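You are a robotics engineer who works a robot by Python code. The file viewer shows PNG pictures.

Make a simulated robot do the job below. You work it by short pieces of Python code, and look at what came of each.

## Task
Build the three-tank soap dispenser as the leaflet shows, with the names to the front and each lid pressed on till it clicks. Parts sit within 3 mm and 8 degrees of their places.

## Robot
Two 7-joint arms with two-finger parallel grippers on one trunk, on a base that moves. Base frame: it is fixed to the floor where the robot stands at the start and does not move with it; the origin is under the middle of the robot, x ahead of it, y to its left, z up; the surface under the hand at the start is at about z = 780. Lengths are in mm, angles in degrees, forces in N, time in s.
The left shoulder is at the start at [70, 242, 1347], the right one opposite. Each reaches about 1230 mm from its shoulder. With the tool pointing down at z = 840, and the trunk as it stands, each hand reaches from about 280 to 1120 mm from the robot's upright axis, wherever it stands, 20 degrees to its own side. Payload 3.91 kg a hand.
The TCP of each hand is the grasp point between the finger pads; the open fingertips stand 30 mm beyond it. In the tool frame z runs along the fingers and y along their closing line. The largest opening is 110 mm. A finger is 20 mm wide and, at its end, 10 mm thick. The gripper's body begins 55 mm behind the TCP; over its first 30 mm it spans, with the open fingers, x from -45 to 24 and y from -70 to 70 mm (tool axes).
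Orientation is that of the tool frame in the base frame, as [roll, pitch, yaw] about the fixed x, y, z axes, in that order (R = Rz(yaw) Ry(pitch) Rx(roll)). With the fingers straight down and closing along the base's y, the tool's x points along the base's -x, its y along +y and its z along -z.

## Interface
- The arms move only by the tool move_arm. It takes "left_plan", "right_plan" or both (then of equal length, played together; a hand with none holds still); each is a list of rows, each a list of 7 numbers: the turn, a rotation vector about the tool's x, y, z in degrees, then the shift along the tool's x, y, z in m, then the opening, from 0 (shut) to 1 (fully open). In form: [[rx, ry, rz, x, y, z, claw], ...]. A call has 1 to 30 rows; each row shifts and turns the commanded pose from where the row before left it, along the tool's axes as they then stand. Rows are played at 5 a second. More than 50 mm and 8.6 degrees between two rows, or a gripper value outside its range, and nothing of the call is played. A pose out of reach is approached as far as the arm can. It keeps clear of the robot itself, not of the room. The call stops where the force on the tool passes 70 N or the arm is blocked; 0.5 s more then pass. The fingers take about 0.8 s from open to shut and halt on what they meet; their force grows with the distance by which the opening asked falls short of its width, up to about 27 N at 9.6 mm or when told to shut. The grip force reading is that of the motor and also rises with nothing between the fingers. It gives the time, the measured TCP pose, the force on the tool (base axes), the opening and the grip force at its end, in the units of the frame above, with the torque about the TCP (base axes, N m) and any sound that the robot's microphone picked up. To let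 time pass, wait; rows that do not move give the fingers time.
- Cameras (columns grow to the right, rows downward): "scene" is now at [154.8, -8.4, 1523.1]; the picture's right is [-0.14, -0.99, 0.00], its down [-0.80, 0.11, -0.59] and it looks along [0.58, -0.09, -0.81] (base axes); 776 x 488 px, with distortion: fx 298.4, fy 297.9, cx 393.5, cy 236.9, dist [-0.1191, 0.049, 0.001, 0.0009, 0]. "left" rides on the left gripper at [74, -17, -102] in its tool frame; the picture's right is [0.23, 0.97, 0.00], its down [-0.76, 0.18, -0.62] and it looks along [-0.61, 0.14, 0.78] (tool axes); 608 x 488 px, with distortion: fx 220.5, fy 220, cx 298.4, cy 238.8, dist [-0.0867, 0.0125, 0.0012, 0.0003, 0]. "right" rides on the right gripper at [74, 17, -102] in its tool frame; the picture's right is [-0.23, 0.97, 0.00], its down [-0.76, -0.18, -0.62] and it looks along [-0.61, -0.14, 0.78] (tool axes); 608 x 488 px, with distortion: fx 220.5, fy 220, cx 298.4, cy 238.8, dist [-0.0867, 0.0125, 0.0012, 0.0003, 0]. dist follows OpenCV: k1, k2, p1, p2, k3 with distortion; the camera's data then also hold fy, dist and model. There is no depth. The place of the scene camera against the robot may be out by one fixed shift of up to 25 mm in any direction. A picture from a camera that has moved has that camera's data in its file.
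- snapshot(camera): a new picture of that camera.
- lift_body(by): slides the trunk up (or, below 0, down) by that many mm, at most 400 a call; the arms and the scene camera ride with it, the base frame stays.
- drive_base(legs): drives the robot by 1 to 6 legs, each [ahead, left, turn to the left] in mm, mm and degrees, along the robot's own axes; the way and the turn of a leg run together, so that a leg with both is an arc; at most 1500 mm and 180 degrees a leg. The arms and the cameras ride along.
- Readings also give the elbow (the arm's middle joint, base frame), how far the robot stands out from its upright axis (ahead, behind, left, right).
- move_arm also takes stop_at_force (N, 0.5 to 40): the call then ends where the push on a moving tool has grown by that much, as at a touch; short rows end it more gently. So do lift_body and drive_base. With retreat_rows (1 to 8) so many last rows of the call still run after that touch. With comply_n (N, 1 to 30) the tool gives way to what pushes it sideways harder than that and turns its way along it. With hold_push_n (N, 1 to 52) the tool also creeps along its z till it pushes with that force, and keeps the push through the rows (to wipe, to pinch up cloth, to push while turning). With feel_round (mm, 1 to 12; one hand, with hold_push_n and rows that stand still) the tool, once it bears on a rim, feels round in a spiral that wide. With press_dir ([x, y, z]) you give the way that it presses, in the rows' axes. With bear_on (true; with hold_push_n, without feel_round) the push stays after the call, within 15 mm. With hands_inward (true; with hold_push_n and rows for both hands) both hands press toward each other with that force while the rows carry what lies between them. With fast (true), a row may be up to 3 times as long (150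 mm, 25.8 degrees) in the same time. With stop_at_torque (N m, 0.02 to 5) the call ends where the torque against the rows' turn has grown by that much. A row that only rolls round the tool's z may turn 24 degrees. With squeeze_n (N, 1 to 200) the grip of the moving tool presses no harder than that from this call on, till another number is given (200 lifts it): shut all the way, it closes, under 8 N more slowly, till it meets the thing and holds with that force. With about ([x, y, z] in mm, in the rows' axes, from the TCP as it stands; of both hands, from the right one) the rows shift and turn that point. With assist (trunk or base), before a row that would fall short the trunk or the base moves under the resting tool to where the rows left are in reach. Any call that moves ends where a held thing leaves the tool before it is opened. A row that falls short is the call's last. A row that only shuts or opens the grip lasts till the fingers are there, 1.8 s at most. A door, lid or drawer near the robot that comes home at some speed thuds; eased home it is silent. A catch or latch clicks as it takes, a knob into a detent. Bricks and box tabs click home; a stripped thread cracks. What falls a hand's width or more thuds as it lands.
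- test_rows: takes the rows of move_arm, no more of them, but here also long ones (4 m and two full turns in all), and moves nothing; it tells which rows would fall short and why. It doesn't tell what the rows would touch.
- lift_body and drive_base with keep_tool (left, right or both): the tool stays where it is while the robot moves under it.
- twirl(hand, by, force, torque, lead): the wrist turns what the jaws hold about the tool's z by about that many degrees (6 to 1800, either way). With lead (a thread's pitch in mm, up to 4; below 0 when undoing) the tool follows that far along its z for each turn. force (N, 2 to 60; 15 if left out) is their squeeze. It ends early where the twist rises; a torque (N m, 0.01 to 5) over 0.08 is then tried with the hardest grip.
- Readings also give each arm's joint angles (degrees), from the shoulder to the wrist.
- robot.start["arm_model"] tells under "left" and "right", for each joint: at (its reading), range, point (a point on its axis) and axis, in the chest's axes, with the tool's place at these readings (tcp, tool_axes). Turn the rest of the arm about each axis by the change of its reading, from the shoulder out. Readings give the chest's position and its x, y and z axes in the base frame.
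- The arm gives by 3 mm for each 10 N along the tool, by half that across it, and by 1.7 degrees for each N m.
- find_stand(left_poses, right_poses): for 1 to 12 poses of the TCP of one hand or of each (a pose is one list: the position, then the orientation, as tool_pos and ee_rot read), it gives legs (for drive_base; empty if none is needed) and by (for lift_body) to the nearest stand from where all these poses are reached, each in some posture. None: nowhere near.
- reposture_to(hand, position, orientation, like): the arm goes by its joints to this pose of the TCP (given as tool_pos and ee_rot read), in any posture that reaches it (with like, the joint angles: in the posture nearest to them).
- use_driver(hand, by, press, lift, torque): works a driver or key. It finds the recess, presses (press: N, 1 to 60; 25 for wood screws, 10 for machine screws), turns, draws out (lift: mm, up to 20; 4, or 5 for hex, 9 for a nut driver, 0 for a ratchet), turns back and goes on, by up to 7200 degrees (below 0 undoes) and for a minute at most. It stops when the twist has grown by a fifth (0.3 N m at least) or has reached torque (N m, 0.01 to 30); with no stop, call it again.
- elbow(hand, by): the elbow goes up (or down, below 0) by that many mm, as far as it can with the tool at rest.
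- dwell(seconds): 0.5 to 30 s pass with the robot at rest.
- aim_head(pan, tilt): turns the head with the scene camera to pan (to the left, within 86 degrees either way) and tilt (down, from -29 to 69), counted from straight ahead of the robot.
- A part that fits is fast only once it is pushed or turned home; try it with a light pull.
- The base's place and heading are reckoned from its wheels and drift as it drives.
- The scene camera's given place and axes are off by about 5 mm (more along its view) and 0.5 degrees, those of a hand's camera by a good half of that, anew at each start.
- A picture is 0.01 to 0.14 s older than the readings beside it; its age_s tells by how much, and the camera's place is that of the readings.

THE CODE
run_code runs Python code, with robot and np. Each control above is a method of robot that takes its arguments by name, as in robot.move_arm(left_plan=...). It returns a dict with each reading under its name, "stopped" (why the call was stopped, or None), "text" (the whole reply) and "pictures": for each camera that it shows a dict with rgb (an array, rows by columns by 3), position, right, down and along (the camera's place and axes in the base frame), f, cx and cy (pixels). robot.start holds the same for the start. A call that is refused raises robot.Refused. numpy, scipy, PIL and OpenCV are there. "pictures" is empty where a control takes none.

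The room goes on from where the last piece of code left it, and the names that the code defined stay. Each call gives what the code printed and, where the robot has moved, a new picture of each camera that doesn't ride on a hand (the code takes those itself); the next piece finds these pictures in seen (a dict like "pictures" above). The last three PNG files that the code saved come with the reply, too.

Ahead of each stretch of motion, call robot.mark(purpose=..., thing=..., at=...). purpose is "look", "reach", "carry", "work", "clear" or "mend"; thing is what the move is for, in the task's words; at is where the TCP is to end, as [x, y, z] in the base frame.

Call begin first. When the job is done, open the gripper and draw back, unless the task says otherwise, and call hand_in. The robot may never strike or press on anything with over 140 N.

Request:
begin()

```text
The code runs in /workdir/runs/start0.
time_s: 0.0
left_tool_pos: [654.7, 206.3, 1153.7]
left_ee_rot: [-180.0, -0.1, -179.9]
left_ft_force: [-0.2, -0.2, 0.0]
left_wrist_torque: [-0.03, 0.0, -0.01]
left_gripper_width: 109.8
left_gripper_force: 0.0
left_joint angles: [63.2, 47.9, -57.0, 121.6, 80.3, -109.4, 66.8]
left_elbow: [424.1, 621.8, 1192.9]
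right_tool_pos: [881.6, -35.2, 943.0]
right_ee_rot: [-180.0, -0.2, -180.0]
right_ft_force: [-0.7, 0.3, 0.0]
right_wrist_torque: [-0.03, -0.05, 0.04]
right_gripper_width: 109.9
right_gripper_force: 0.0
right_joint angles: [39.1, -3.3, -18.7, 78.7, 10.3, -116.2, 21.3]
right_elbow: [437.9, -198.7, 949.1]
trunk travel left (down, up): [-792.0, 148.0]
robot x, y, heading: [0.0, -2.1, 0.4]
stands out: [945.0, 270.0, 720.0, 311.0]
chest position: [13.1, 4.6, 1346.6]
chest axes: [[1.0, 0.0, -0.0099], [0.0, 1.0, -0.0028], [0.0099, 0.0028, 0.9999]]
head pan, tilt: [-8.1, 53.5]
at 0 s; pictures: scene
```

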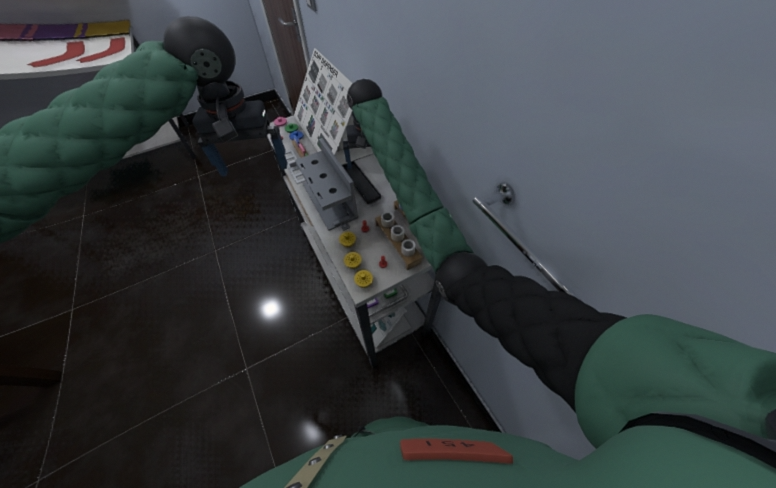

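```python
from PIL import Image
import json
print(robot.start.keys())
print(robot.start['arm_model'])
def snap(c, name=None, scale=2):
    r=robot.snapshot(camera=c)
    p=r['pictures'][c]
    im=Image.fromarray(p['rgb'])
    im=im.resize((im.width*scale,im.height*scale),Image.LANCZOS)
    im.save(name or c+'.png')
    return p
ps=snap('scene'); pl=snap('left'); pr=snap('right')
for p in (ps,pl,pr): print({k:v for k,v in p.items() if k!='rgb'})
```

```text
dict_keys(['stopped', 'text', 'time_s', 'left_tool_pos', 'left_ee_rot', 'left_ft_force', 'left_wrist_torque', 'left_gripper_width', 'left_gripper_force', 'left_joint angles', 'left_elbow', 'right_tool_pos', 'right_ee_rot', 'right_ft_force', 'right_wrist_torque', 'right_gripper_width', 'right_gripper_force', 'right_joint angles', 'right_elbow', 'trunk travel left (down, up)', 'robot x, y, heading', 'stands out', 'chest position', 'chest axes', 'head pan, tilt', 'pictures', 'arm_model'])
{'left': {'at': [63.21, 47.91, -56.97, 121.63, 80.34, -109.41, 66.81], 'range': [[-66.0, 170.0], [-23.0, 147.0], [-147.0, 147.0], [2.0, 144.0], [-164.0, 164.0], [-115.0, 115.0], [-172.0, 172.0]], 'point': [[56.7, 152.1, 1.8], [56.7, 238.7, 2.0], [154.2, 359.3, -45.7], [411.5, 619.6, -149.2], [504.4, 493.4, -100.8], [628.3, 198.6, 13.0], [629.3, 198.9, -42.0]], 'axis': [[0.0, -1.0, -0.0028], [0.4419, -0.0025, 0.897], [-0.6012, -0.743, 0.2941], [-0.0076, -0.3627, -0.9319], [-0.3651, 0.8686, -0.3351], [-0.919, -0.3937, -0.0192], [-0.0188, -0.0048, 0.9998]], 'slides': [False, False, False, False, False, False, False], 'tcp': [631.9, 199.5, -177.0], 'tool_axes': [[-0.9998, 0.0001, -0.0188], [0.0, 1.0, 0.0048], [0.0188, 0.0048, -0.9998]]}, 'right': {'at': [39.15, -3.27, -18.72, 78.74, 10.26, -116.17, 21.32], 'range': [[-66.0, 170.0], [-23.0,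 147.0], [-147.0, 147.0], [2.0, 144.0], [-164.0, 164.0], [-115.0, 115.0], [-172.0, 172.0]], 'point': [[56.7, -159.6, 0.9], [56.7, -246.3, 0.6], [160.2, -236.7, -123.9], [428.3, -202.4, -391.6], [578.5, -150.8, -350.8], [859.5, -40.8, -195.3], [860.5, -40.6, -250.3]], 'axis': [[0.0, -1.0, -0.0028], [-0.7692, 0.0018, -0.639], [0.6379, 0.0592, -0.7678], [0.2814, -0.946, 0.1609], [0.8276, 0.3241, 0.4583], [0.3634, -0.9316, 0.0026], [0.0189, 0.0045, -0.9998]], 'slides': [False, False, False, False, False, False, False], 'tcp': [863.1, -40.0, -385.2], 'tool_axes': [[-0.9998, 0.0002, -0.0189], [0.0001, 1.0, 0.0045], [0.0189, 0.0045, -0.9998]]}}
{'position': array([ 154.8,   -8.4, 1523.1]), 'right': array([-0.1401, -0.9901,  0.0042]), 'down': array([-0.8015,  0.111 , -0.5876]), 'along': array([ 0.5814, -0.0857, -0.8091]), 'f': 298.4, 'cx': 393.5, 'cy': 236.9, 'fy': 297.9, 'dist': array([-0.1191,  0.049 ,  0.001 ,  0.0009,  0.    ]), 'model': 'radial', 'age_s': 0.037}
{'position': array([ 581.9,  187.7, 1256.5]), 'right': array([-0.2256,  0.9743, -0.0016]), 'down': array([0.7625, 0.1775, 0.6223]), 'along': array([ 0.6065,  0.1393, -0.7828]), 'f': 220.5, 'cx': 298.4, 'cy': 238.8, 'fy': 220.0, 'dist': array([-0.0867,  0.0125,  0.0012,  0.0003,  0.    ]), 'model': 'radial', 'age_s': 0.025}
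{'position': array([ 808.1,  -16.2, 1044.8]), 'right': array([ 2.269e-01,  9.739e-01, -3.000e-04]), 'down': array([ 0.7615, -0.1772,  0.6234]), 'along': array([ 0.6071, -0.1417, -0.782 ]), 'f': 220.5, 'cx': 298.4, 'cy': 238.8, 'fy': 220.0, 'dist': array([-0.0867,  0.0125,  0.0012,  0.0003,  0.    ]), 'model': 'radial', 'age_s': 0.036}
at 0 s; pictures: scene.png, left.png, right.png
```

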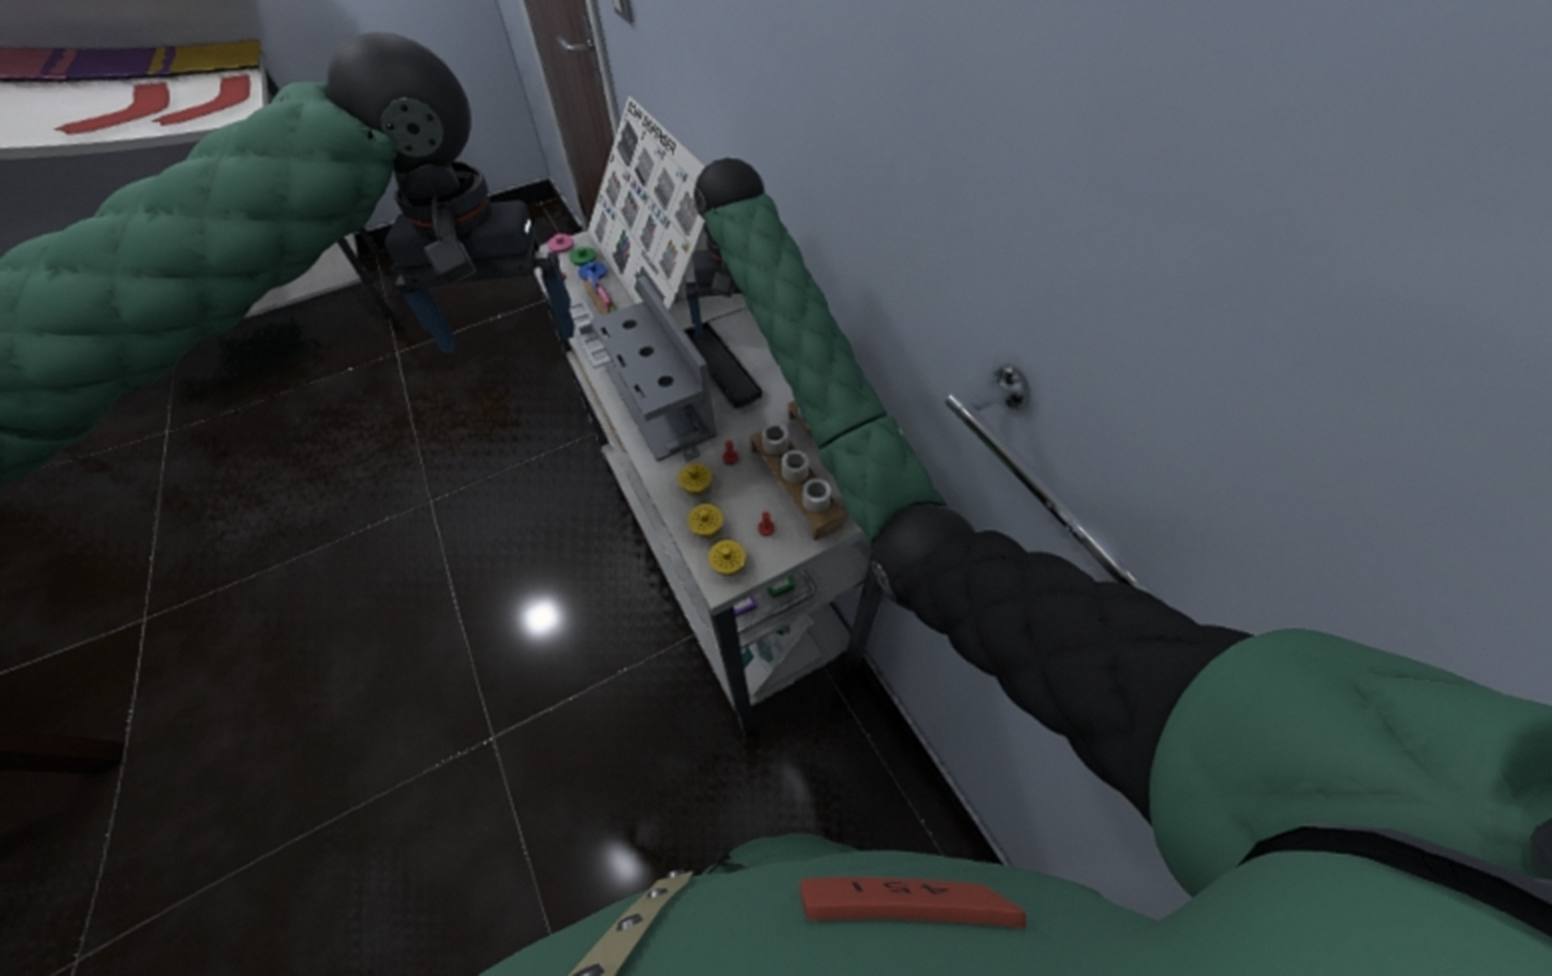

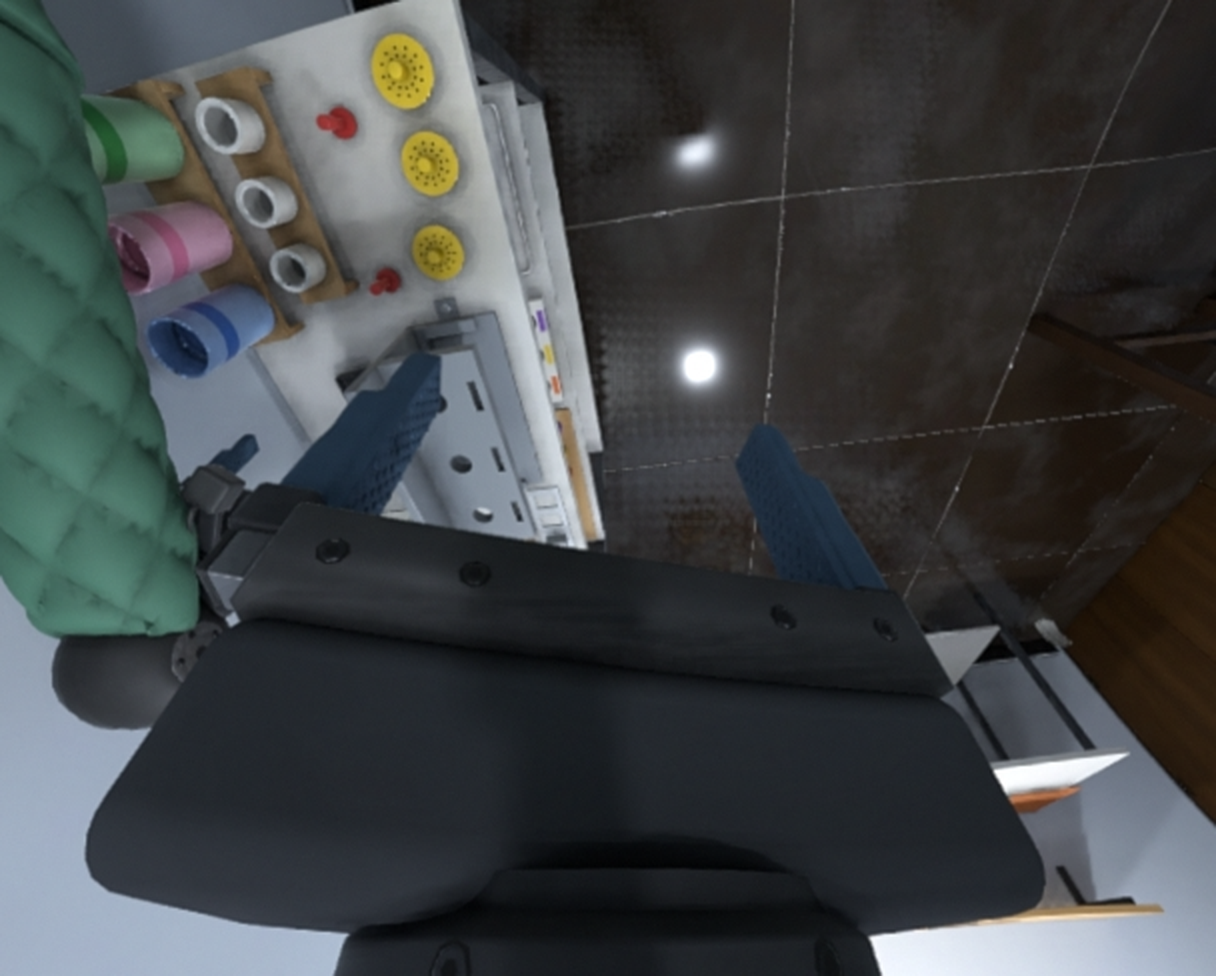

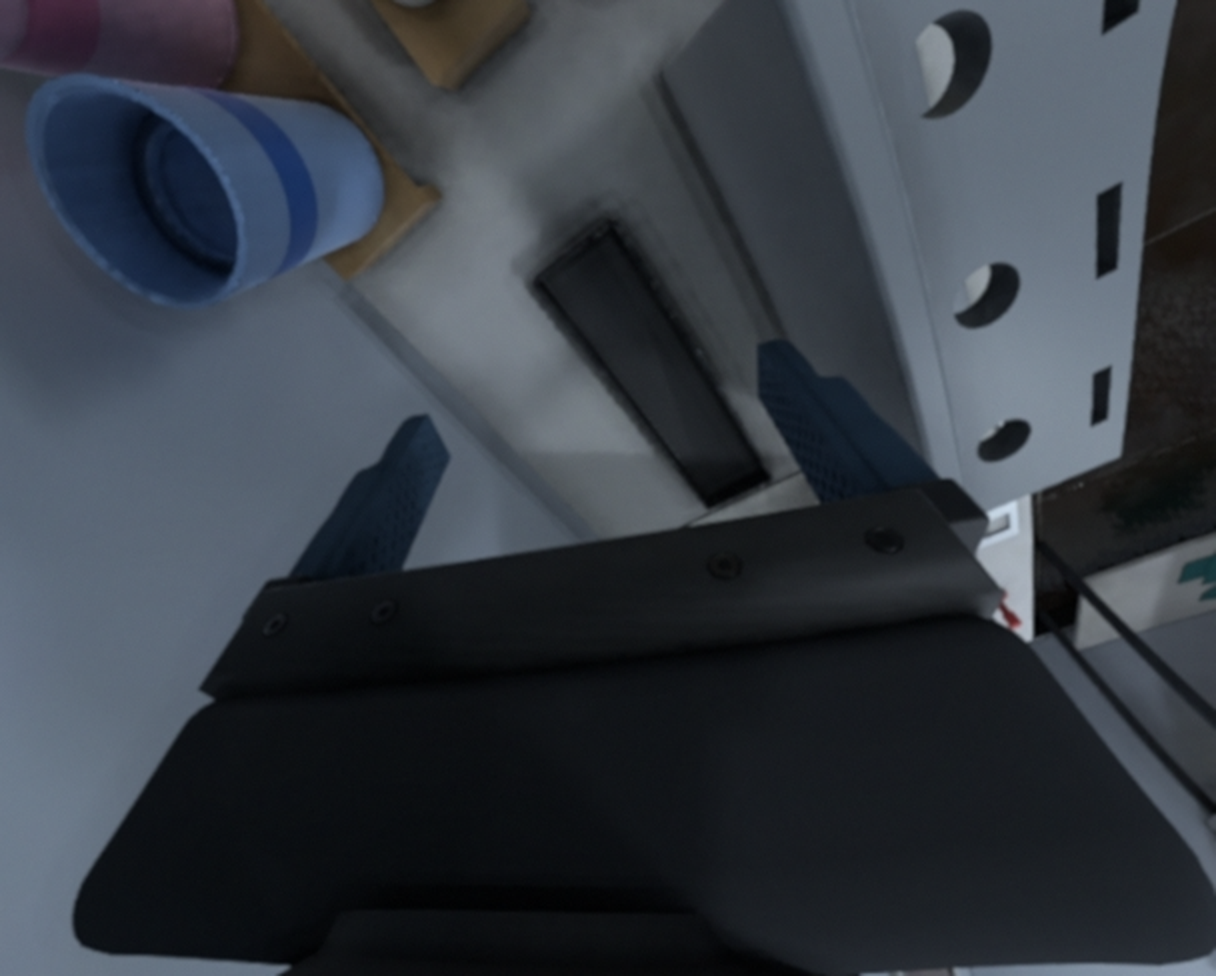

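```python
import cv2
from scipy.spatial.transform import Rotation as Rot
np.set_printoptions(precision=1,suppress=True,linewidth=160)
def KD(p): return np.array([[p['f'],0,p['cx']],[0,p['fy'],p['cy']],[0,0,1.]]), np.array(p['dist'],float)
def Rc(p):
    M=np.array([p['right'],p['down'],p['along']],float).T
    u,s,vt=np.linalg.svd(M); return u@vt
def ray(p,u,v):
    K,D=KD(p)
    x=cv2.undistortPointsIter(np.array([[[u,v]]],float),K,D,None,None,(3,100,1e-9))[0,0]
    d=Rc(p)@np.array([x[0],x[1],1]); return d/np.linalg.norm(d)
def atz(p,u,v,z):
    d=ray(p,u,v); o=np.array(p['position'],float); return o+d*(z-o[2])/d[2]
def proj(p,P):
    P=np.atleast_2d(np.array(P,float)); K,D=KD(p)
    Q=(P-np.array(p['position']))@Rc(p)
    return cv2.projectPoints(Q,np.zeros(3),np.zeros(3),K,D)[0][:,0]
def tri(obs):
    A=np.zeros((3,3));b=np.zeros(3)
    for p,u,v in obs:
        d=ray(p,u,v);M=np.eye(3)-np.outer(d,d);A+=M;b+=M@np.array(p['position'])
    X=np.linalg.solve(A,b)
    return X,[np.round(proj(p,X)[0]-[u,v],1) for p,u,v in obs]
def crop(p,u0,v0,u1,v1,s,name,gain=1.0):
    im=Image.fromarray(np.clip(p['rgb'].astype(float)*gain,0,255).astype(np.uint8)).crop((u0,v0,u1,v1))
    im=im.resize((int((u1-u0)*s),int((v1-v0)*s)),Image.BICUBIC); im.save(name)
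def warp(p,o,ex,ey,w,h,res):
    xs=np.arange(0,w,res);ys=np.arange(0,h,res)
    X,Y=np.meshgrid(xs,ys)
    P=np.array(o)+X[...,None]*np.array(ex)+Y[...,None]*np.array(ey)
    Q=(P.reshape(-1,3)-np.array(p['position']))@Rc(p)
    x=Q[:,0]/Q[:,2];y=Q[:,1]/Q[:,2];r2=x*x+y*y
    k1,k2,p1,p2,k3=p['dist']
    f=1+k1*r2+k2*r2*r2+k3*r2**3
    u=(x*f+2*p1*x*y+p2*(r2+2*x*x))*p['f']+p['cx'];v=(y*f+p1*(r2+2*y*y)+2*p2*x*y)*p['fy']+p['cy']
    u[Q[:,2]<=0]=-10
    return cv2.remap(p['rgb'],u.reshape(X.shape).astype(np.float32),v.reshape(X.shape).astype(np.float32),cv2.INTER_CUBIC)
for n,(u,v) in dict(c1=(712,606),c2=(868,532),c3=(537,246),c4=(590,230)).items(): print(n,atz(ps,u/2,v/2,780))
for n,(u,v) in dict(wall1=(1005,860),wall2=(862,665),leg=(748,735),far=(560,195)).items(): print(n,atz(ps,u/2,v/2,0))
crop(ps,260,30,450,310,5,'a.png',1.3)
Image.fromarray(warp(ps,[1800,500,780],[0,-1,0],[-1,0,0],1000,1600,1.5)).save('b.png')
```

```text
c1 [486.5  42.6 780. ]
c2 [ 569.9 -188.2  780. ]
c3 [1391.4  379.3  780. ]
c4 [1435.6  263.2  780. ]
wall1 [ 129. -501.    0.]
wall2 [ 616.6 -275.9    0. ]
leg [484.   34.7   0. ]
far [3145.8  728.1    0. ]
at 0 s; pictures: a.png, b.png
```

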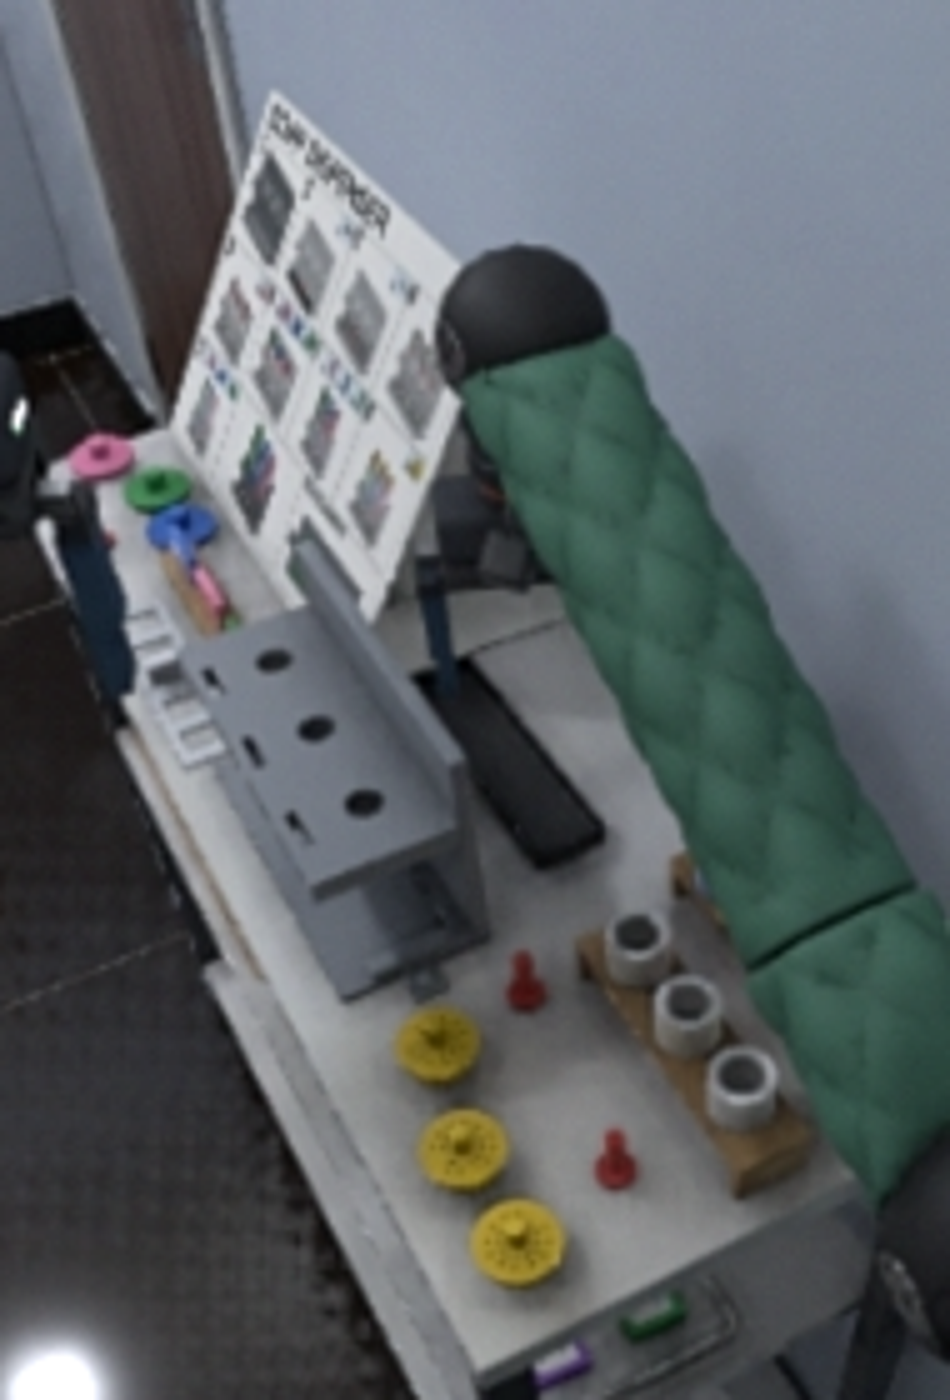

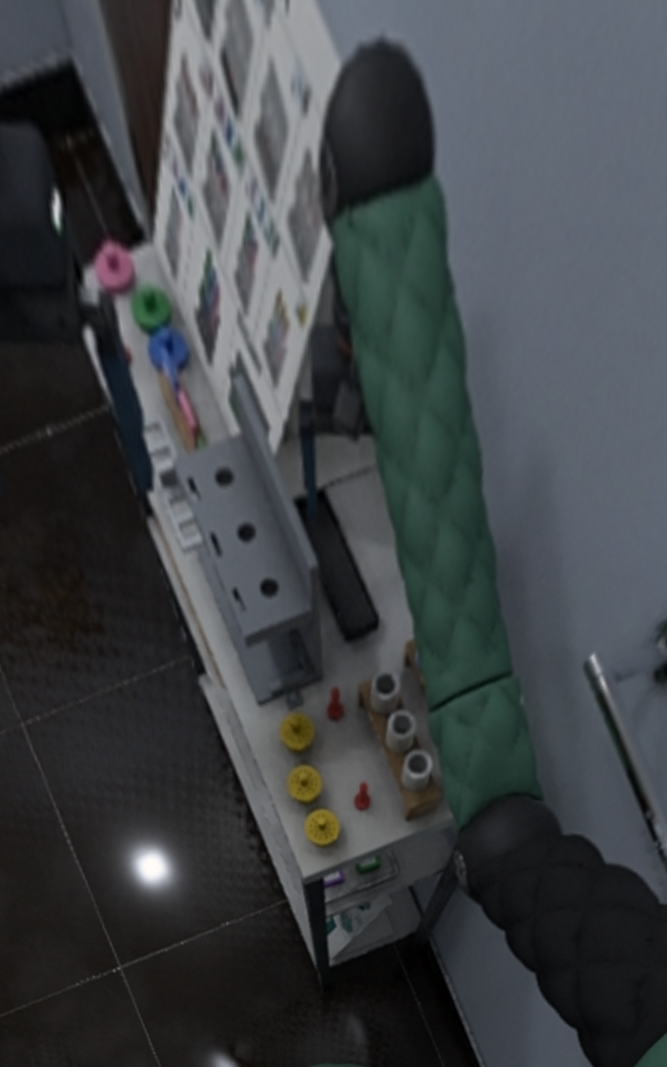

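```python
print(atz(ps,62,378,0), atz(pl,1035/2,322/2,0))
robot.mark(purpose='look',thing='free floor in front of the cart',at=[881.6,-35.2,943])
r=robot.aim_head(pan=50,tilt=45)
print(r['text'])
ps2=snap('scene')
```

```text
[ 626.5 1564.3    0. ] [ 654.7 1578.6    0. ]
time_s: 1.7
left_tool_pos: [654.5, 206.5, 1153.3]
left_ee_rot: [-179.9, -0.1, -179.9]
left_ft_force: [-0.8, -0.2, -0.1]
left_wrist_torque: [-0.02, -0.03, 0.0]
left_gripper_width: 109.8
left_gripper_force: 0.1
left_joint angles: [63.1, 48.0, -56.9, 121.6, 80.4, -109.4, 66.8]
left_elbow: [424.1, 621.8, 1192.9]
right_tool_pos: [881.6, -35.1, 943.3]
right_ee_rot: [-180.0, -0.2, -180.0]
right_ft_force: [0.6, -0.1, -0.4]
right_wrist_torque: [0.03, -0.02, 0.0]
right_gripper_width: 109.9
right_gripper_force: 0.0
right_joint angles: [39.2, -3.3, -18.7, 78.7, 10.2, -116.3, 21.3]
right_elbow: [437.9, -198.7, 949.1]
trunk travel left (down, up): [-792.0, 148.0]
robot x, y, heading: [0.0, -2.1, 0.4]
stands out: [946.0, 270.0, 720.0, 311.0]
chest position: [13.1, 4.6, 1346.6]
chest axes: [[1.0, 0.0, -0.0099], [0.0, 1.0, -0.0028], [0.0099, 0.0028, 0.9999]]
head pan, tilt: [49.9, 45.1]
at 2 s; pictures: scene, scene.png
```

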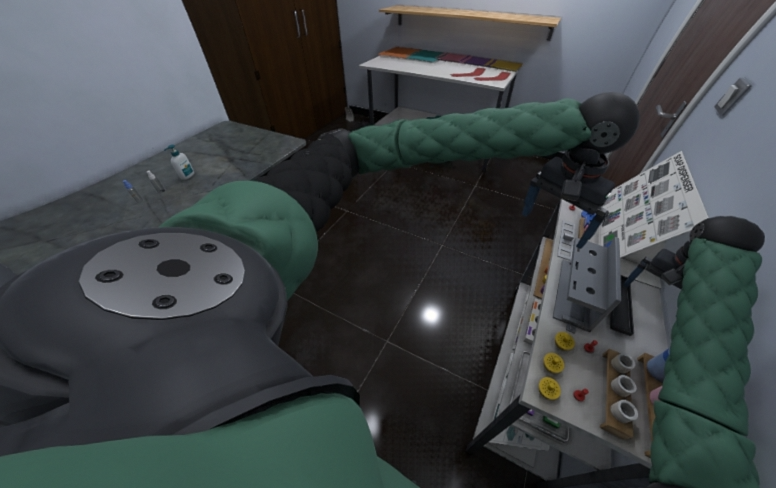

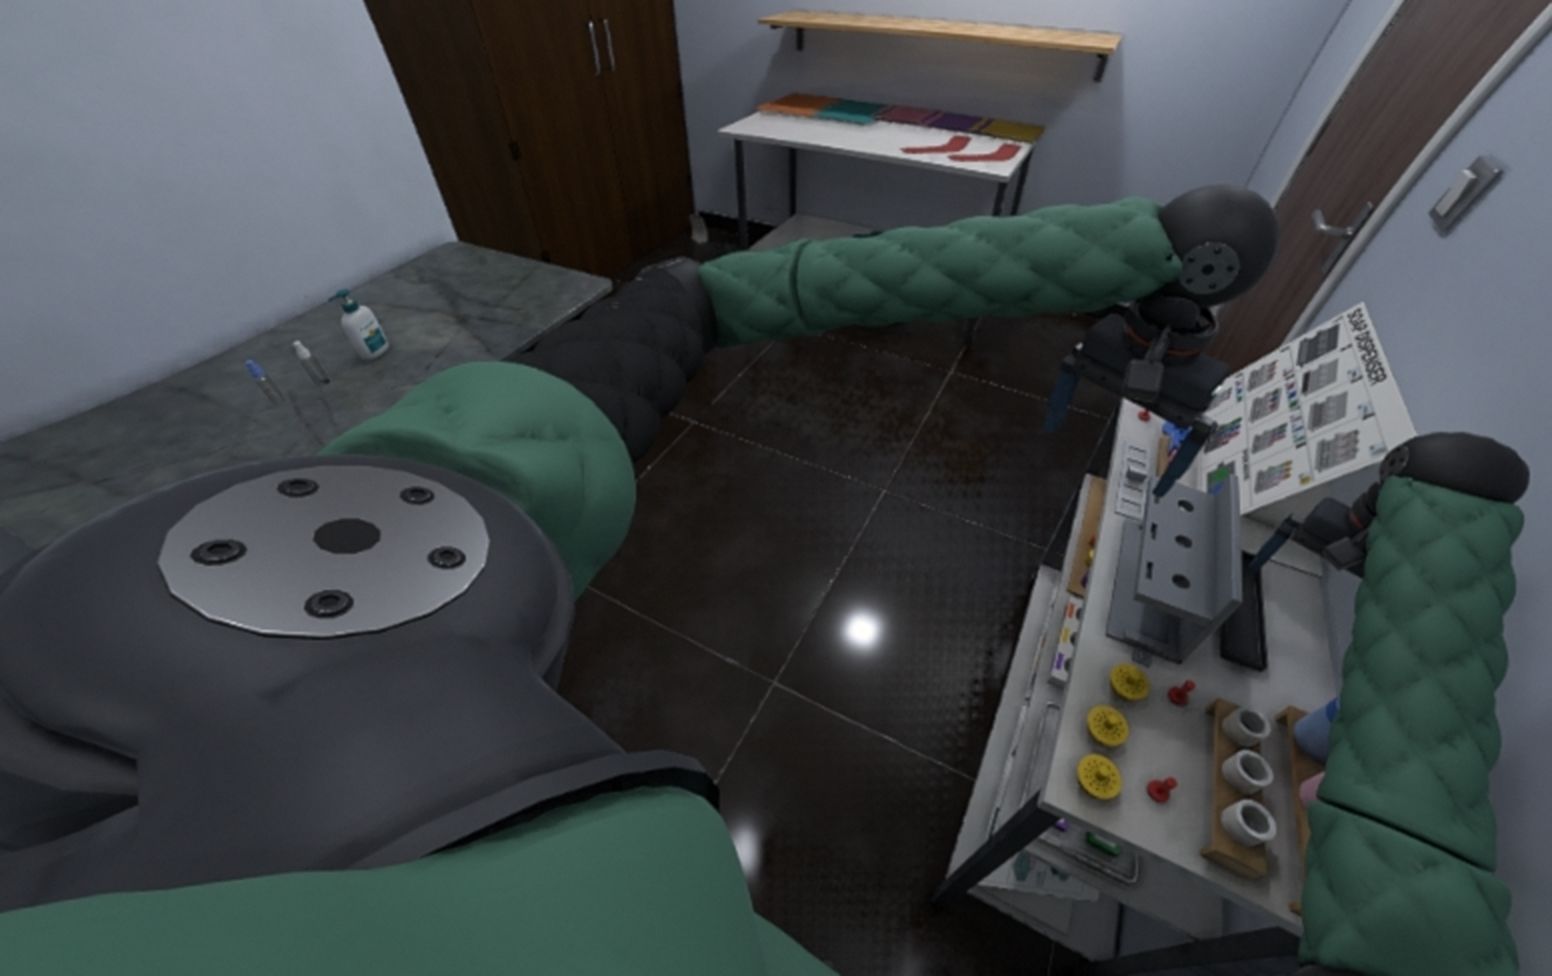

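```python
for n,(u,v) in dict(cnt1=(612,285),cnt2=(500,360),cnt3=(455,242)).items(): print(n,atz(ps2,u/2,v/2,780),atz(ps2,u/2,v/2,900))
for n,(u,v) in dict(c1=(1042,803),c3=(1122,400)).items(): print(n,atz(ps2,u/2,v/2,780))
print(tri([(ps,712/2,606/2),(ps2,1042/2,803/2),]))
print(tri([(ps,727/2,552/2),(ps2,1100/2,776/2),(pl,397/2,70/2)]))
crop(ps2,590,140,730,270,8,'a.png',1.3)
Image.fromarray(warp(ps2,[3000,2500,0],[0,-1,0],[-1,0,0],3200,3600,4)).save('b.png')
```

```text
cnt1 [ 704.9 1498.3  780. ] [ 613.8 1273.8  900. ]
cnt2 [ 340.7 1357.5  780. ] [ 307.4 1155.3  900. ]
cnt3 [ 468.5 2116.3  780. ] [ 414.9 1793.9  900. ]
c1 [482.7  37.7 780. ]
c3 [1279.6  364.   780. ]
(array([469. ,  39.9, 814.1]), [array([0.2, 0.8]), array([ 0.5, -0.8])])
(array([560.8,  11.8, 786.4]), [array([1.4, 0.2]), array([-1. , -1.7]), array([-0.2, -0.5])])
at 2 s; pictures: a.png, b.png
```

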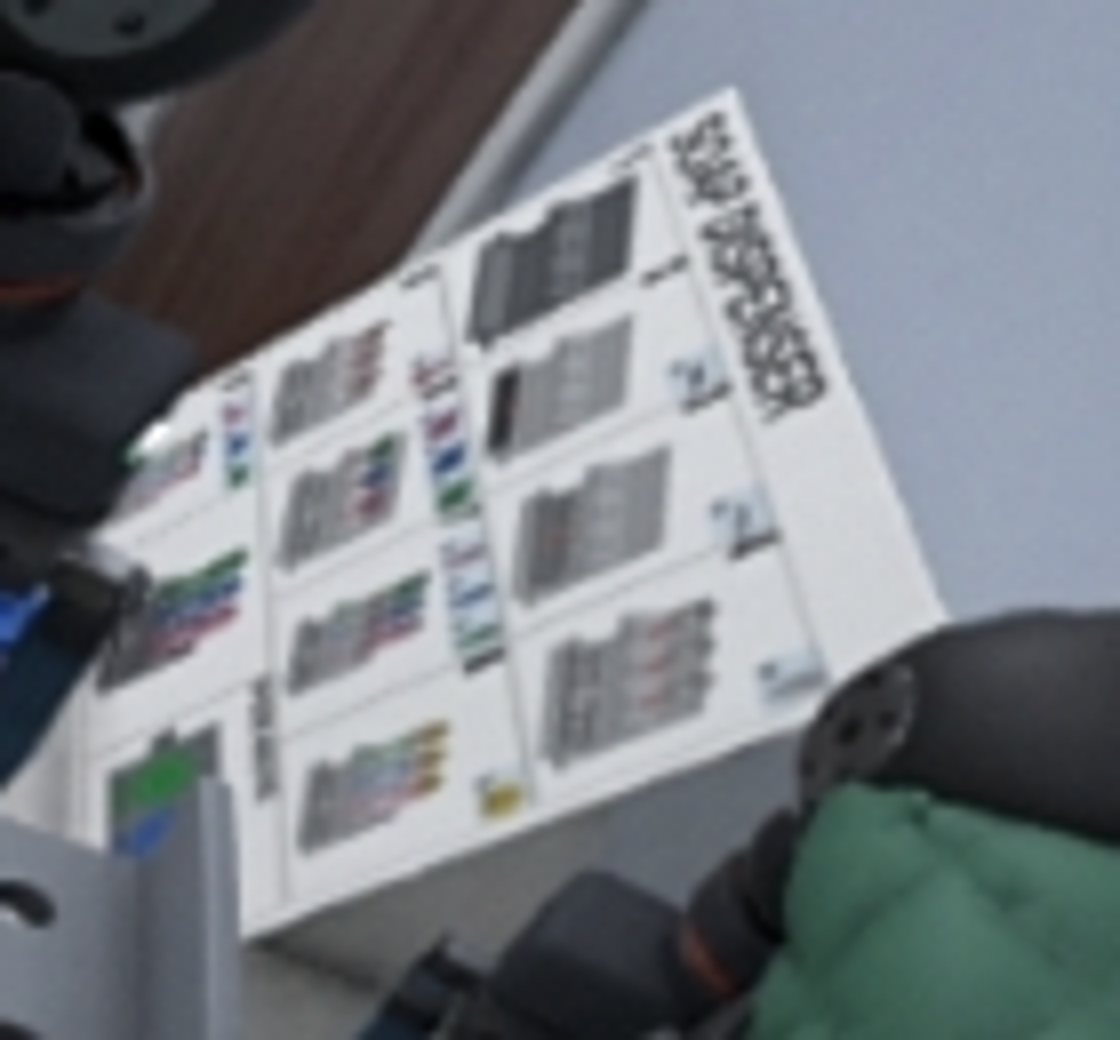

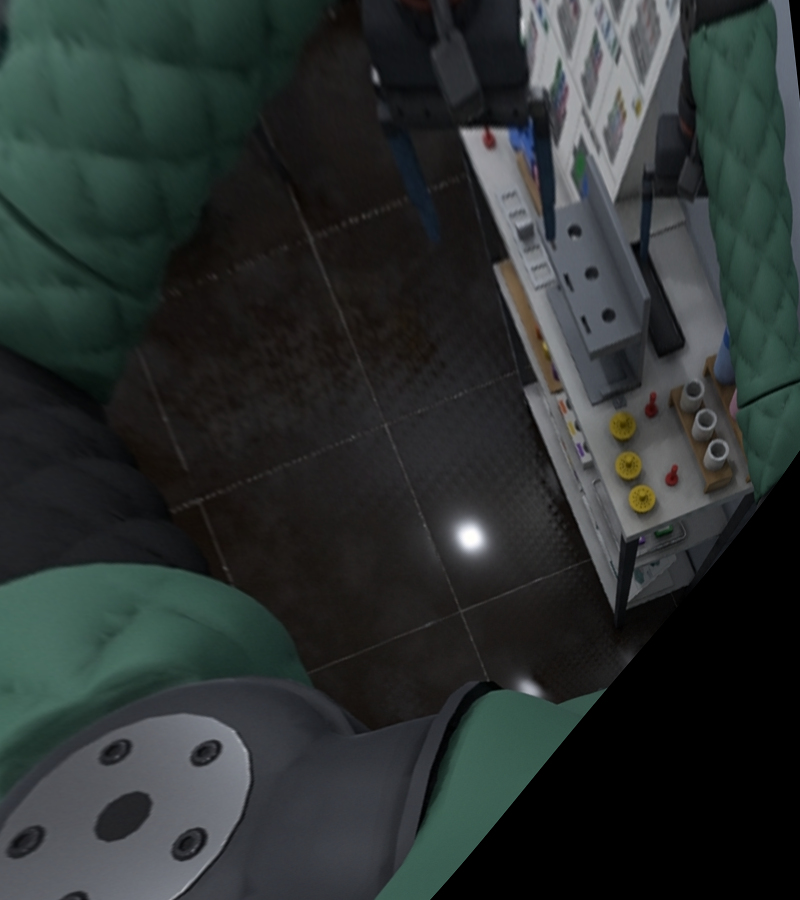

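```python
bl=atz(ps,260+170/5,30+425/5,780); br=atz(ps,260+372/5,30+625/5,780); br2=atz(ps2,590+245/8,140+940/8,780)
print(bl,br,br2,np.linalg.norm(bl-br),np.degrees(np.arctan2(*(bl-br)[1::-1])))
e=(bl-br)/np.linalg.norm(bl-br)
for p,u,v in [(ps,260+275/5,30+92/5),(ps2,590+730/8,140+87/8)]:
    d=ray(p,u,v);o=p['position'];t=((bl-o)@e)/(d@e);print('top-left',o+t*d)
# frame holes
print(tri([(ps,260+364/5,30+803/5),(pr,953/2,62/2),(ps2,1181/2,581/2)]))
print(tri([(ps,260+316/5,30+728/5),(pr,986/2,295/2),(pl,461/2,464/2),(ps2,1183/2,541/2)]))
print(tri([(ps,260+273/5,30+660/5),(pr,1003/2,440/2),(pl,483/2,514/2),(ps2,1185/2,506/2)]))
print('blue tank top',tri([(pr,135/2,190/2),(pl,178/2,347/2)]))
print('back wall top near',tri([(ps,260+455/5,30+765/5),(ps2,1236/2,602/2)]))
```

```text
[1436.5  267.9  780. ] [1113.2   86.4  780. ] [1143.9   62.6  780. ] 370.70103935286187 29.318330128515257
top-left [1515.4  127.3 1030.3]
top-left [1518.3  122.2 1034.6]
(array([805.1,  78.7, 892.8]), [array([ 0.3, -1. ]), array([-7.2, -3.2]), array([-1.5, -0.9])])
(array([877.1, 108.3, 890.9]), [array([ 0.2, -0.8]), array([-2.6,  0.1]), array([-1.1, -1.1]), array([-1.5, -1. ])])
(array([945.5, 136. , 891.5]), [array([ 0.4, -0.4]), array([-1.2, -1.1]), array([-1. , -0.3]), array([-1.3, -0.9])])
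blue tank top (array([ 784.6, -132.2,  920.1]), [array([ 2.1, -0.6]), array([-0.7,  0.1])])
back wall top near (array([731.9,  19.5, 981.6]), [array([-0.1, -0.3]), array([-0.2,  0.3])])
at 2 s; pictures: none, as the robot has not moved
```

```python
S={}
def upd(r):
    for k,v in r.items():
        if k not in('pictures',): S[k]=v
    return r
def brief(r,h=None):
    upd(r)
    for hh in ([h] if h else ['left','right']):
        print(hh,'pos',r[hh+'_tool_pos'],'rot',r[hh+'_ee_rot'],'F',r[hh+'_ft_force'],'T',r[hh+'_wrist_torque'],'w',r[hh+'_gripper_width'],'gf',r[hh+'_gripper_force'],'q',r[hh+'_joint angles'],'elb',r[hh+'_elbow'])
    print('t',r['time_s'],'stopped:',r['stopped'])
    known=('time_s','left_','right_','trunk travel','robot x','stands out','chest','head pan')
    for l in r['text'].split('\n'):
        if not l.startswith(known): print('  >',l)
robot.mark(purpose='reach',thing='the front of the cart with the soap dispenser parts',at=[900,0,1200])
r=robot.lift_body(by=145); brief(r)
r=robot.drive_base(legs=[[0,420,0]]); brief(r); print(r['robot x, y, heading'],r['stands out'])
```

```text
left pos [655.5, 206.5, 1299.0] rot [-179.9, -0.1, -179.9] F [-1.0, -0.2, 0.9] T [-0.02, 0.01, -0.01] w 109.8 gf 0.0 q [63.1, 47.9, -57.0, 121.7, 80.4, -109.4, 66.9] elb [425.9, 623.5, 1337.6]
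right pos [882.6, -34.6, 1087.3] rot [-180.0, -0.2, -180.0] F [0.1, -0.2, 0.5] T [0.01, 0.0, -0.02] w 109.9 gf 0.1 q [39.0, -3.3, -18.6, 78.8, 10.1, -116.2, 21.2] elb [434.0, -199.7, 1096.4]
t 4.0 stopped: None
  > the right forearm leant on something, up to 13 N
left pos [653.3, 625.2, 1299.3] rot [-179.9, -0.1, 179.8] F [0.1, -0.2, -0.6] T [-0.02, 0.01, 0.05] w 109.8 gf 0.0 q [63.3, 47.7, -57.0, 121.7, 80.4, -109.6, 67.1] elb [424.1, 1038.9, 1335.8]
right pos [878.4, 382.5, 1088.9] rot [-179.8, -0.1, 179.8] F [0.7, -0.7, 0.2] T [0.0, -0.02, -0.01] w 109.9 gf 0.0 q [38.9, -3.2, -18.5, 79.1, 10.2, -116.4, 21.2] elb [430.4, 213.9, 1091.9]
t 7.2 stopped: None
  > the right forearm leant on something, up to 6 N
[-1.8, 420.9, -0.4] [945.0, 270.0, 722.0, 306.0]
at 7 s; pictures: scene
```

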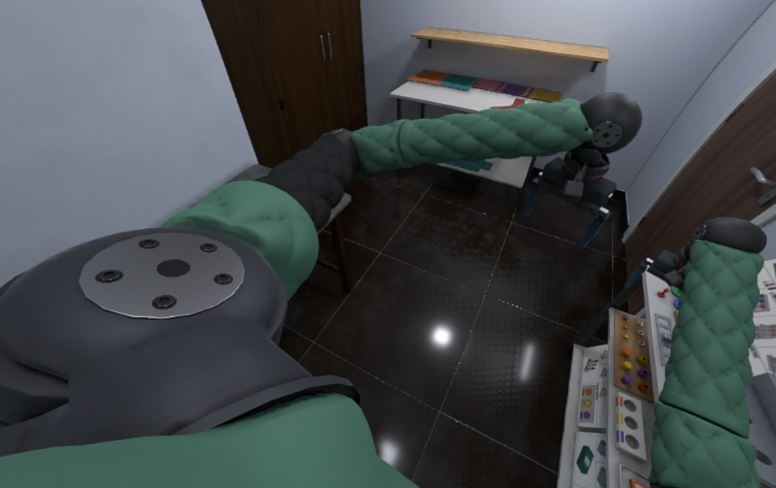

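```python
from scipy.spatial.transform import Slerp
def RR(rpy): return Rot.from_euler('xyz',rpy,degrees=True)
def pose(h): return np.array(S[h+'_tool_pos'],float), RR(S[h+'_ee_rot'])
GR={'left':1.0,'right':1.0}
def down(yaw,pitch=0,roll=0):
    # yaw: heading of the hand (camera behind it); pitch>0 tips the fingers forward
    return Rot.from_euler('z',yaw,degrees=True)*Rot.from_euler('y',-pitch,degrees=True)*Rot.from_euler('x',roll,degrees=True)*RR([180,0,180])
def path(h,wps,step=40,astep=7.5,n=None,blend=0):
    # wps: list of (pos,rot,open or None[,step]) -> list of absolute poses
    p,R=pose(h); g=GR[h]; out=[]
    for w in wps:
        q=np.array(w[0],float) if w[0] is not None else p; Q=w[1] if w[1] is not None else R; g2=g if len(w)<3 or w[2] is None else w[2]
        st=w[3] if len(w)>3 else step
        k=max(1,int(np.ceil(np.linalg.norm(q-p)/st-1e-6)),int(np.ceil(np.degrees((R.inv()*Q).magnitude())/astep-1e-6)))
        if n: k=n
        sl=Slerp([0,1],Rot.concatenate([R,Q]))
        for i in range(1,k+1):
            t=i/k; out.append((p+(q-p)*t,sl(t),g+(g2-g)*t))
        p,R,g=q,Q,g2
    return out
def torows(h,ps_):
    p,R=pose(h); rows=[]
    for q,Q,g in ps_:
        rv=(R.inv()*Q).as_rotvec(degrees=True); d=R.inv().apply(q-p)/1000
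        rows.append([float(x) for x in (*rv,*d,min(1,max(0,g)))]); p,R=q,Q
    return rows
def play(L=None,Rr=None,quiet=False,**kw):
    a={}
    if L and Rr:
        while len(L)<len(Rr): L=L+[L[-1]]
        while len(Rr)<len(L): Rr=Rr+[Rr[-1]]
    if L: a['left_plan']=torows('left',L)
    if Rr: a['right_plan']=torows('right',Rr)
    n=len(L or Rr)
    for i in range(0,n,30):
        r=robot.move_arm(**{k:v[i:i+30] for k,v in a.items()},**kw); upd(r)
        if r['stopped']: break
    if L: GR['left']=L[-1][2]
    if Rr: GR['right']=Rr[-1][2]
    if not quiet: brief(r,None if (L and Rr) else ('left' if L else 'right'))
    return r
def go(h,wps,step=40,astep=7.5,n=None,quiet=False,**kw):
    P=path(h,wps,step,astep,n)
    return play(L=P,quiet=quiet,**kw) if h=='left' else play(Rr=P,quiet=quiet,**kw)
def test(h,wps,step=200,astep=30):
    rows=torows(h,path(h,wps,step,astep))
    r=robot.test_rows(**{h+'_plan':rows}); print(r['text'] if isinstance(r,dict) else r)
test('right',[([520,420-280,1150],down(0),1)])
test('left',[([520,420+280,1200],down(0),1)])
```

```text
every row is in reach
every row is in reach
at 7 s; pictures: scene
```

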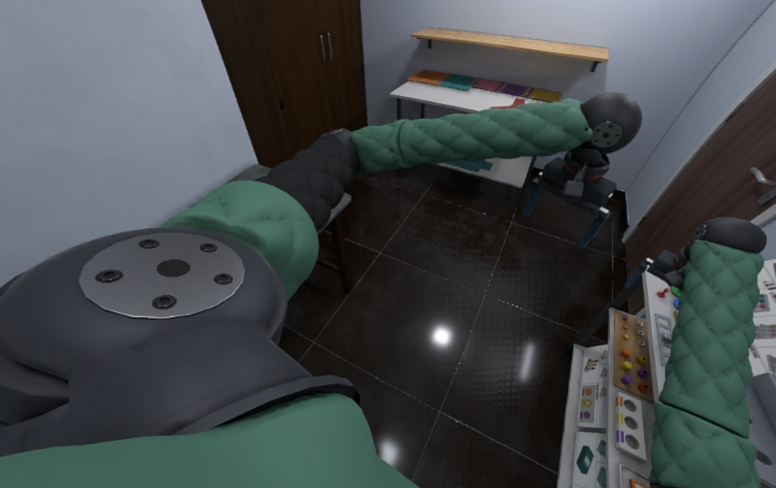

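```python
robot.mark(purpose='reach',thing='the front of the cart with the soap dispenser parts',at=[660,80,1110])
L=path('left',[([500,420+340,1180],down(0),1)]); Rp=path('right',[([540,420-230,1110],down(0),1)])
n=max(len(L),len(Rp))
r=play(path('left',[([500,420+340,1180],down(0),1)],n=n),path('right',[([540,420-230,1110],down(0),1)],n=n))
print(r['stands out'],r['robot x, y, heading'])
```

```text
left pos [496.9, 758.2, 1183.6] rot [-179.9, -0.1, 179.8] F [0.7, 0.7, 0.4] T [0.01, 0.02, -0.04] w 109.8 gf 0.1 q [51.7, 75.2, -65.1, 137.5, 74.5, -88.3, 60.4] elb [211.3, 1176.7, 1400.8]
right pos [537.1, 187.7, 1109.6] rot [-179.9, -0.1, 179.8] F [0.1, 0.3, 0.0] T [-0.02, 0.0, 0.03] w 109.9 gf 0.0 q [38.3, 54.7, -55.9, 130.9, 61.8, -99.1, 65.2] elb [288.6, -245.0, 1240.8]
t 10.6 stopped: None
  > left joints allow a turn about the tool's z of: [230.0, -110.0]
  > right joints allow a turn about the tool's z of: [110.0, -240.0]
[599.0, 270.0, 844.0, 757.0] [-1.8, 420.5, -0.4]
at 11 s; pictures: scene
```

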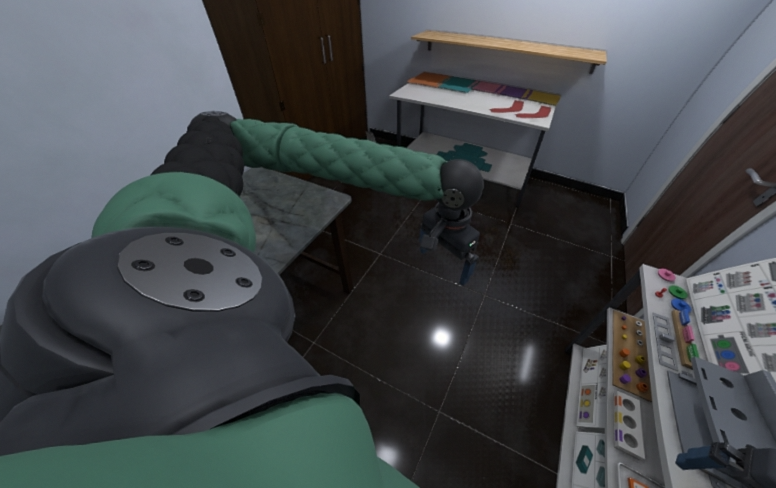

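```python
def leg_to(x,y,hd,frac=1.0):
    x0,y0,h0=S['robot x, y, heading']
    th=np.radians(hd-h0); c=Rot.from_euler('z',-h0,degrees=True).apply([x-x0,y-y0,0])
    v=Rot.from_euler('z',-th/2).apply(c)*((th/2)/np.sin(th/2) if abs(th)>1e-4 else 1)
    return [float(v[0]*frac),float(v[1]*frac),float(np.degrees(th)*frac)]
lg=leg_to(700,655,-67.8,0.5); print(lg)
r=robot.drive_base(legs=[lg]); brief(r); print(r['robot x, y, heading'])
x,y,hd=r['robot x, y, heading']
print('twist expects',(-1.8+lg[0]*.942+lg[1]*.289, 420.5-lg[0]*.289+lg[1]*.942),'chord expects',(-1.8+lg[0],420.5+lg[1]))
if abs(x-(-1.8+lg[0]*.942+lg[1]*.289))<25 and not r['stopped']:
    r=robot.drive_base(legs=[leg_to(700,655,-67.8)]); brief(r); print(r['robot x, y, heading'])
    r=robot.aim_head(pan=0,tilt=52); upd(r)
    ps3=snap('scene')
```

```text
[238.33789531796643, 311.4690352733158, -33.699999999999996]
left pos [921.2, 653.9, 1183.2] rot [-179.9, -0.3, 146.2] F [0.1, 0.2, -0.6] T [0.01, -0.01, -0.03] w 109.8 gf 0.0 q [51.7, 75.2, -65.1, 137.6, 74.5, -88.3, 60.5] elb [912.1, 1157.6, 1402.5]
right pos [639.9, 157.9, 1110.3] rot [-180.0, -0.2, 146.2] F [0.0, -0.3, 0.0] T [0.03, 0.02, -0.03] w 109.9 gf 0.1 q [38.3, 54.7, -55.9, 131.0, 61.8, -99.1, 65.2] elb [192.7, -72.1, 1240.9]
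t 13.8 stopped: None
[314.5, 649.4, -34.0]
twist expects (312.7288485835126, 645.0241794805711) chord expects (236.53789531796642, 731.9690352733157)
left pos [1209.6, 332.9, 1182.0] rot [-179.9, -0.2, 112.7] F [-0.1, 0.0, -0.5] T [-0.01, -0.01, -0.04] w 109.8 gf 0.0 q [51.7, 75.3, -65.1, 137.6, 74.5, -88.3, 60.5] elb [1485.5, 755.2, 1400.5]
right pos [700.4, 73.6, 1109.3] rot [-179.8, -0.2, 112.7] F [0.5, 0.1, -0.4] T [0.02, 0.0, -0.01] w 109.9 gf 0.1 q [38.3, 54.7, -55.9, 131.0, 61.8, -99.1, 65.2] elb [202.9, 132.2, 1241.6]
t 17.0 stopped: None
[700.4, 659.9, -67.3]
at 19 s; pictures: scene, scene.png
```

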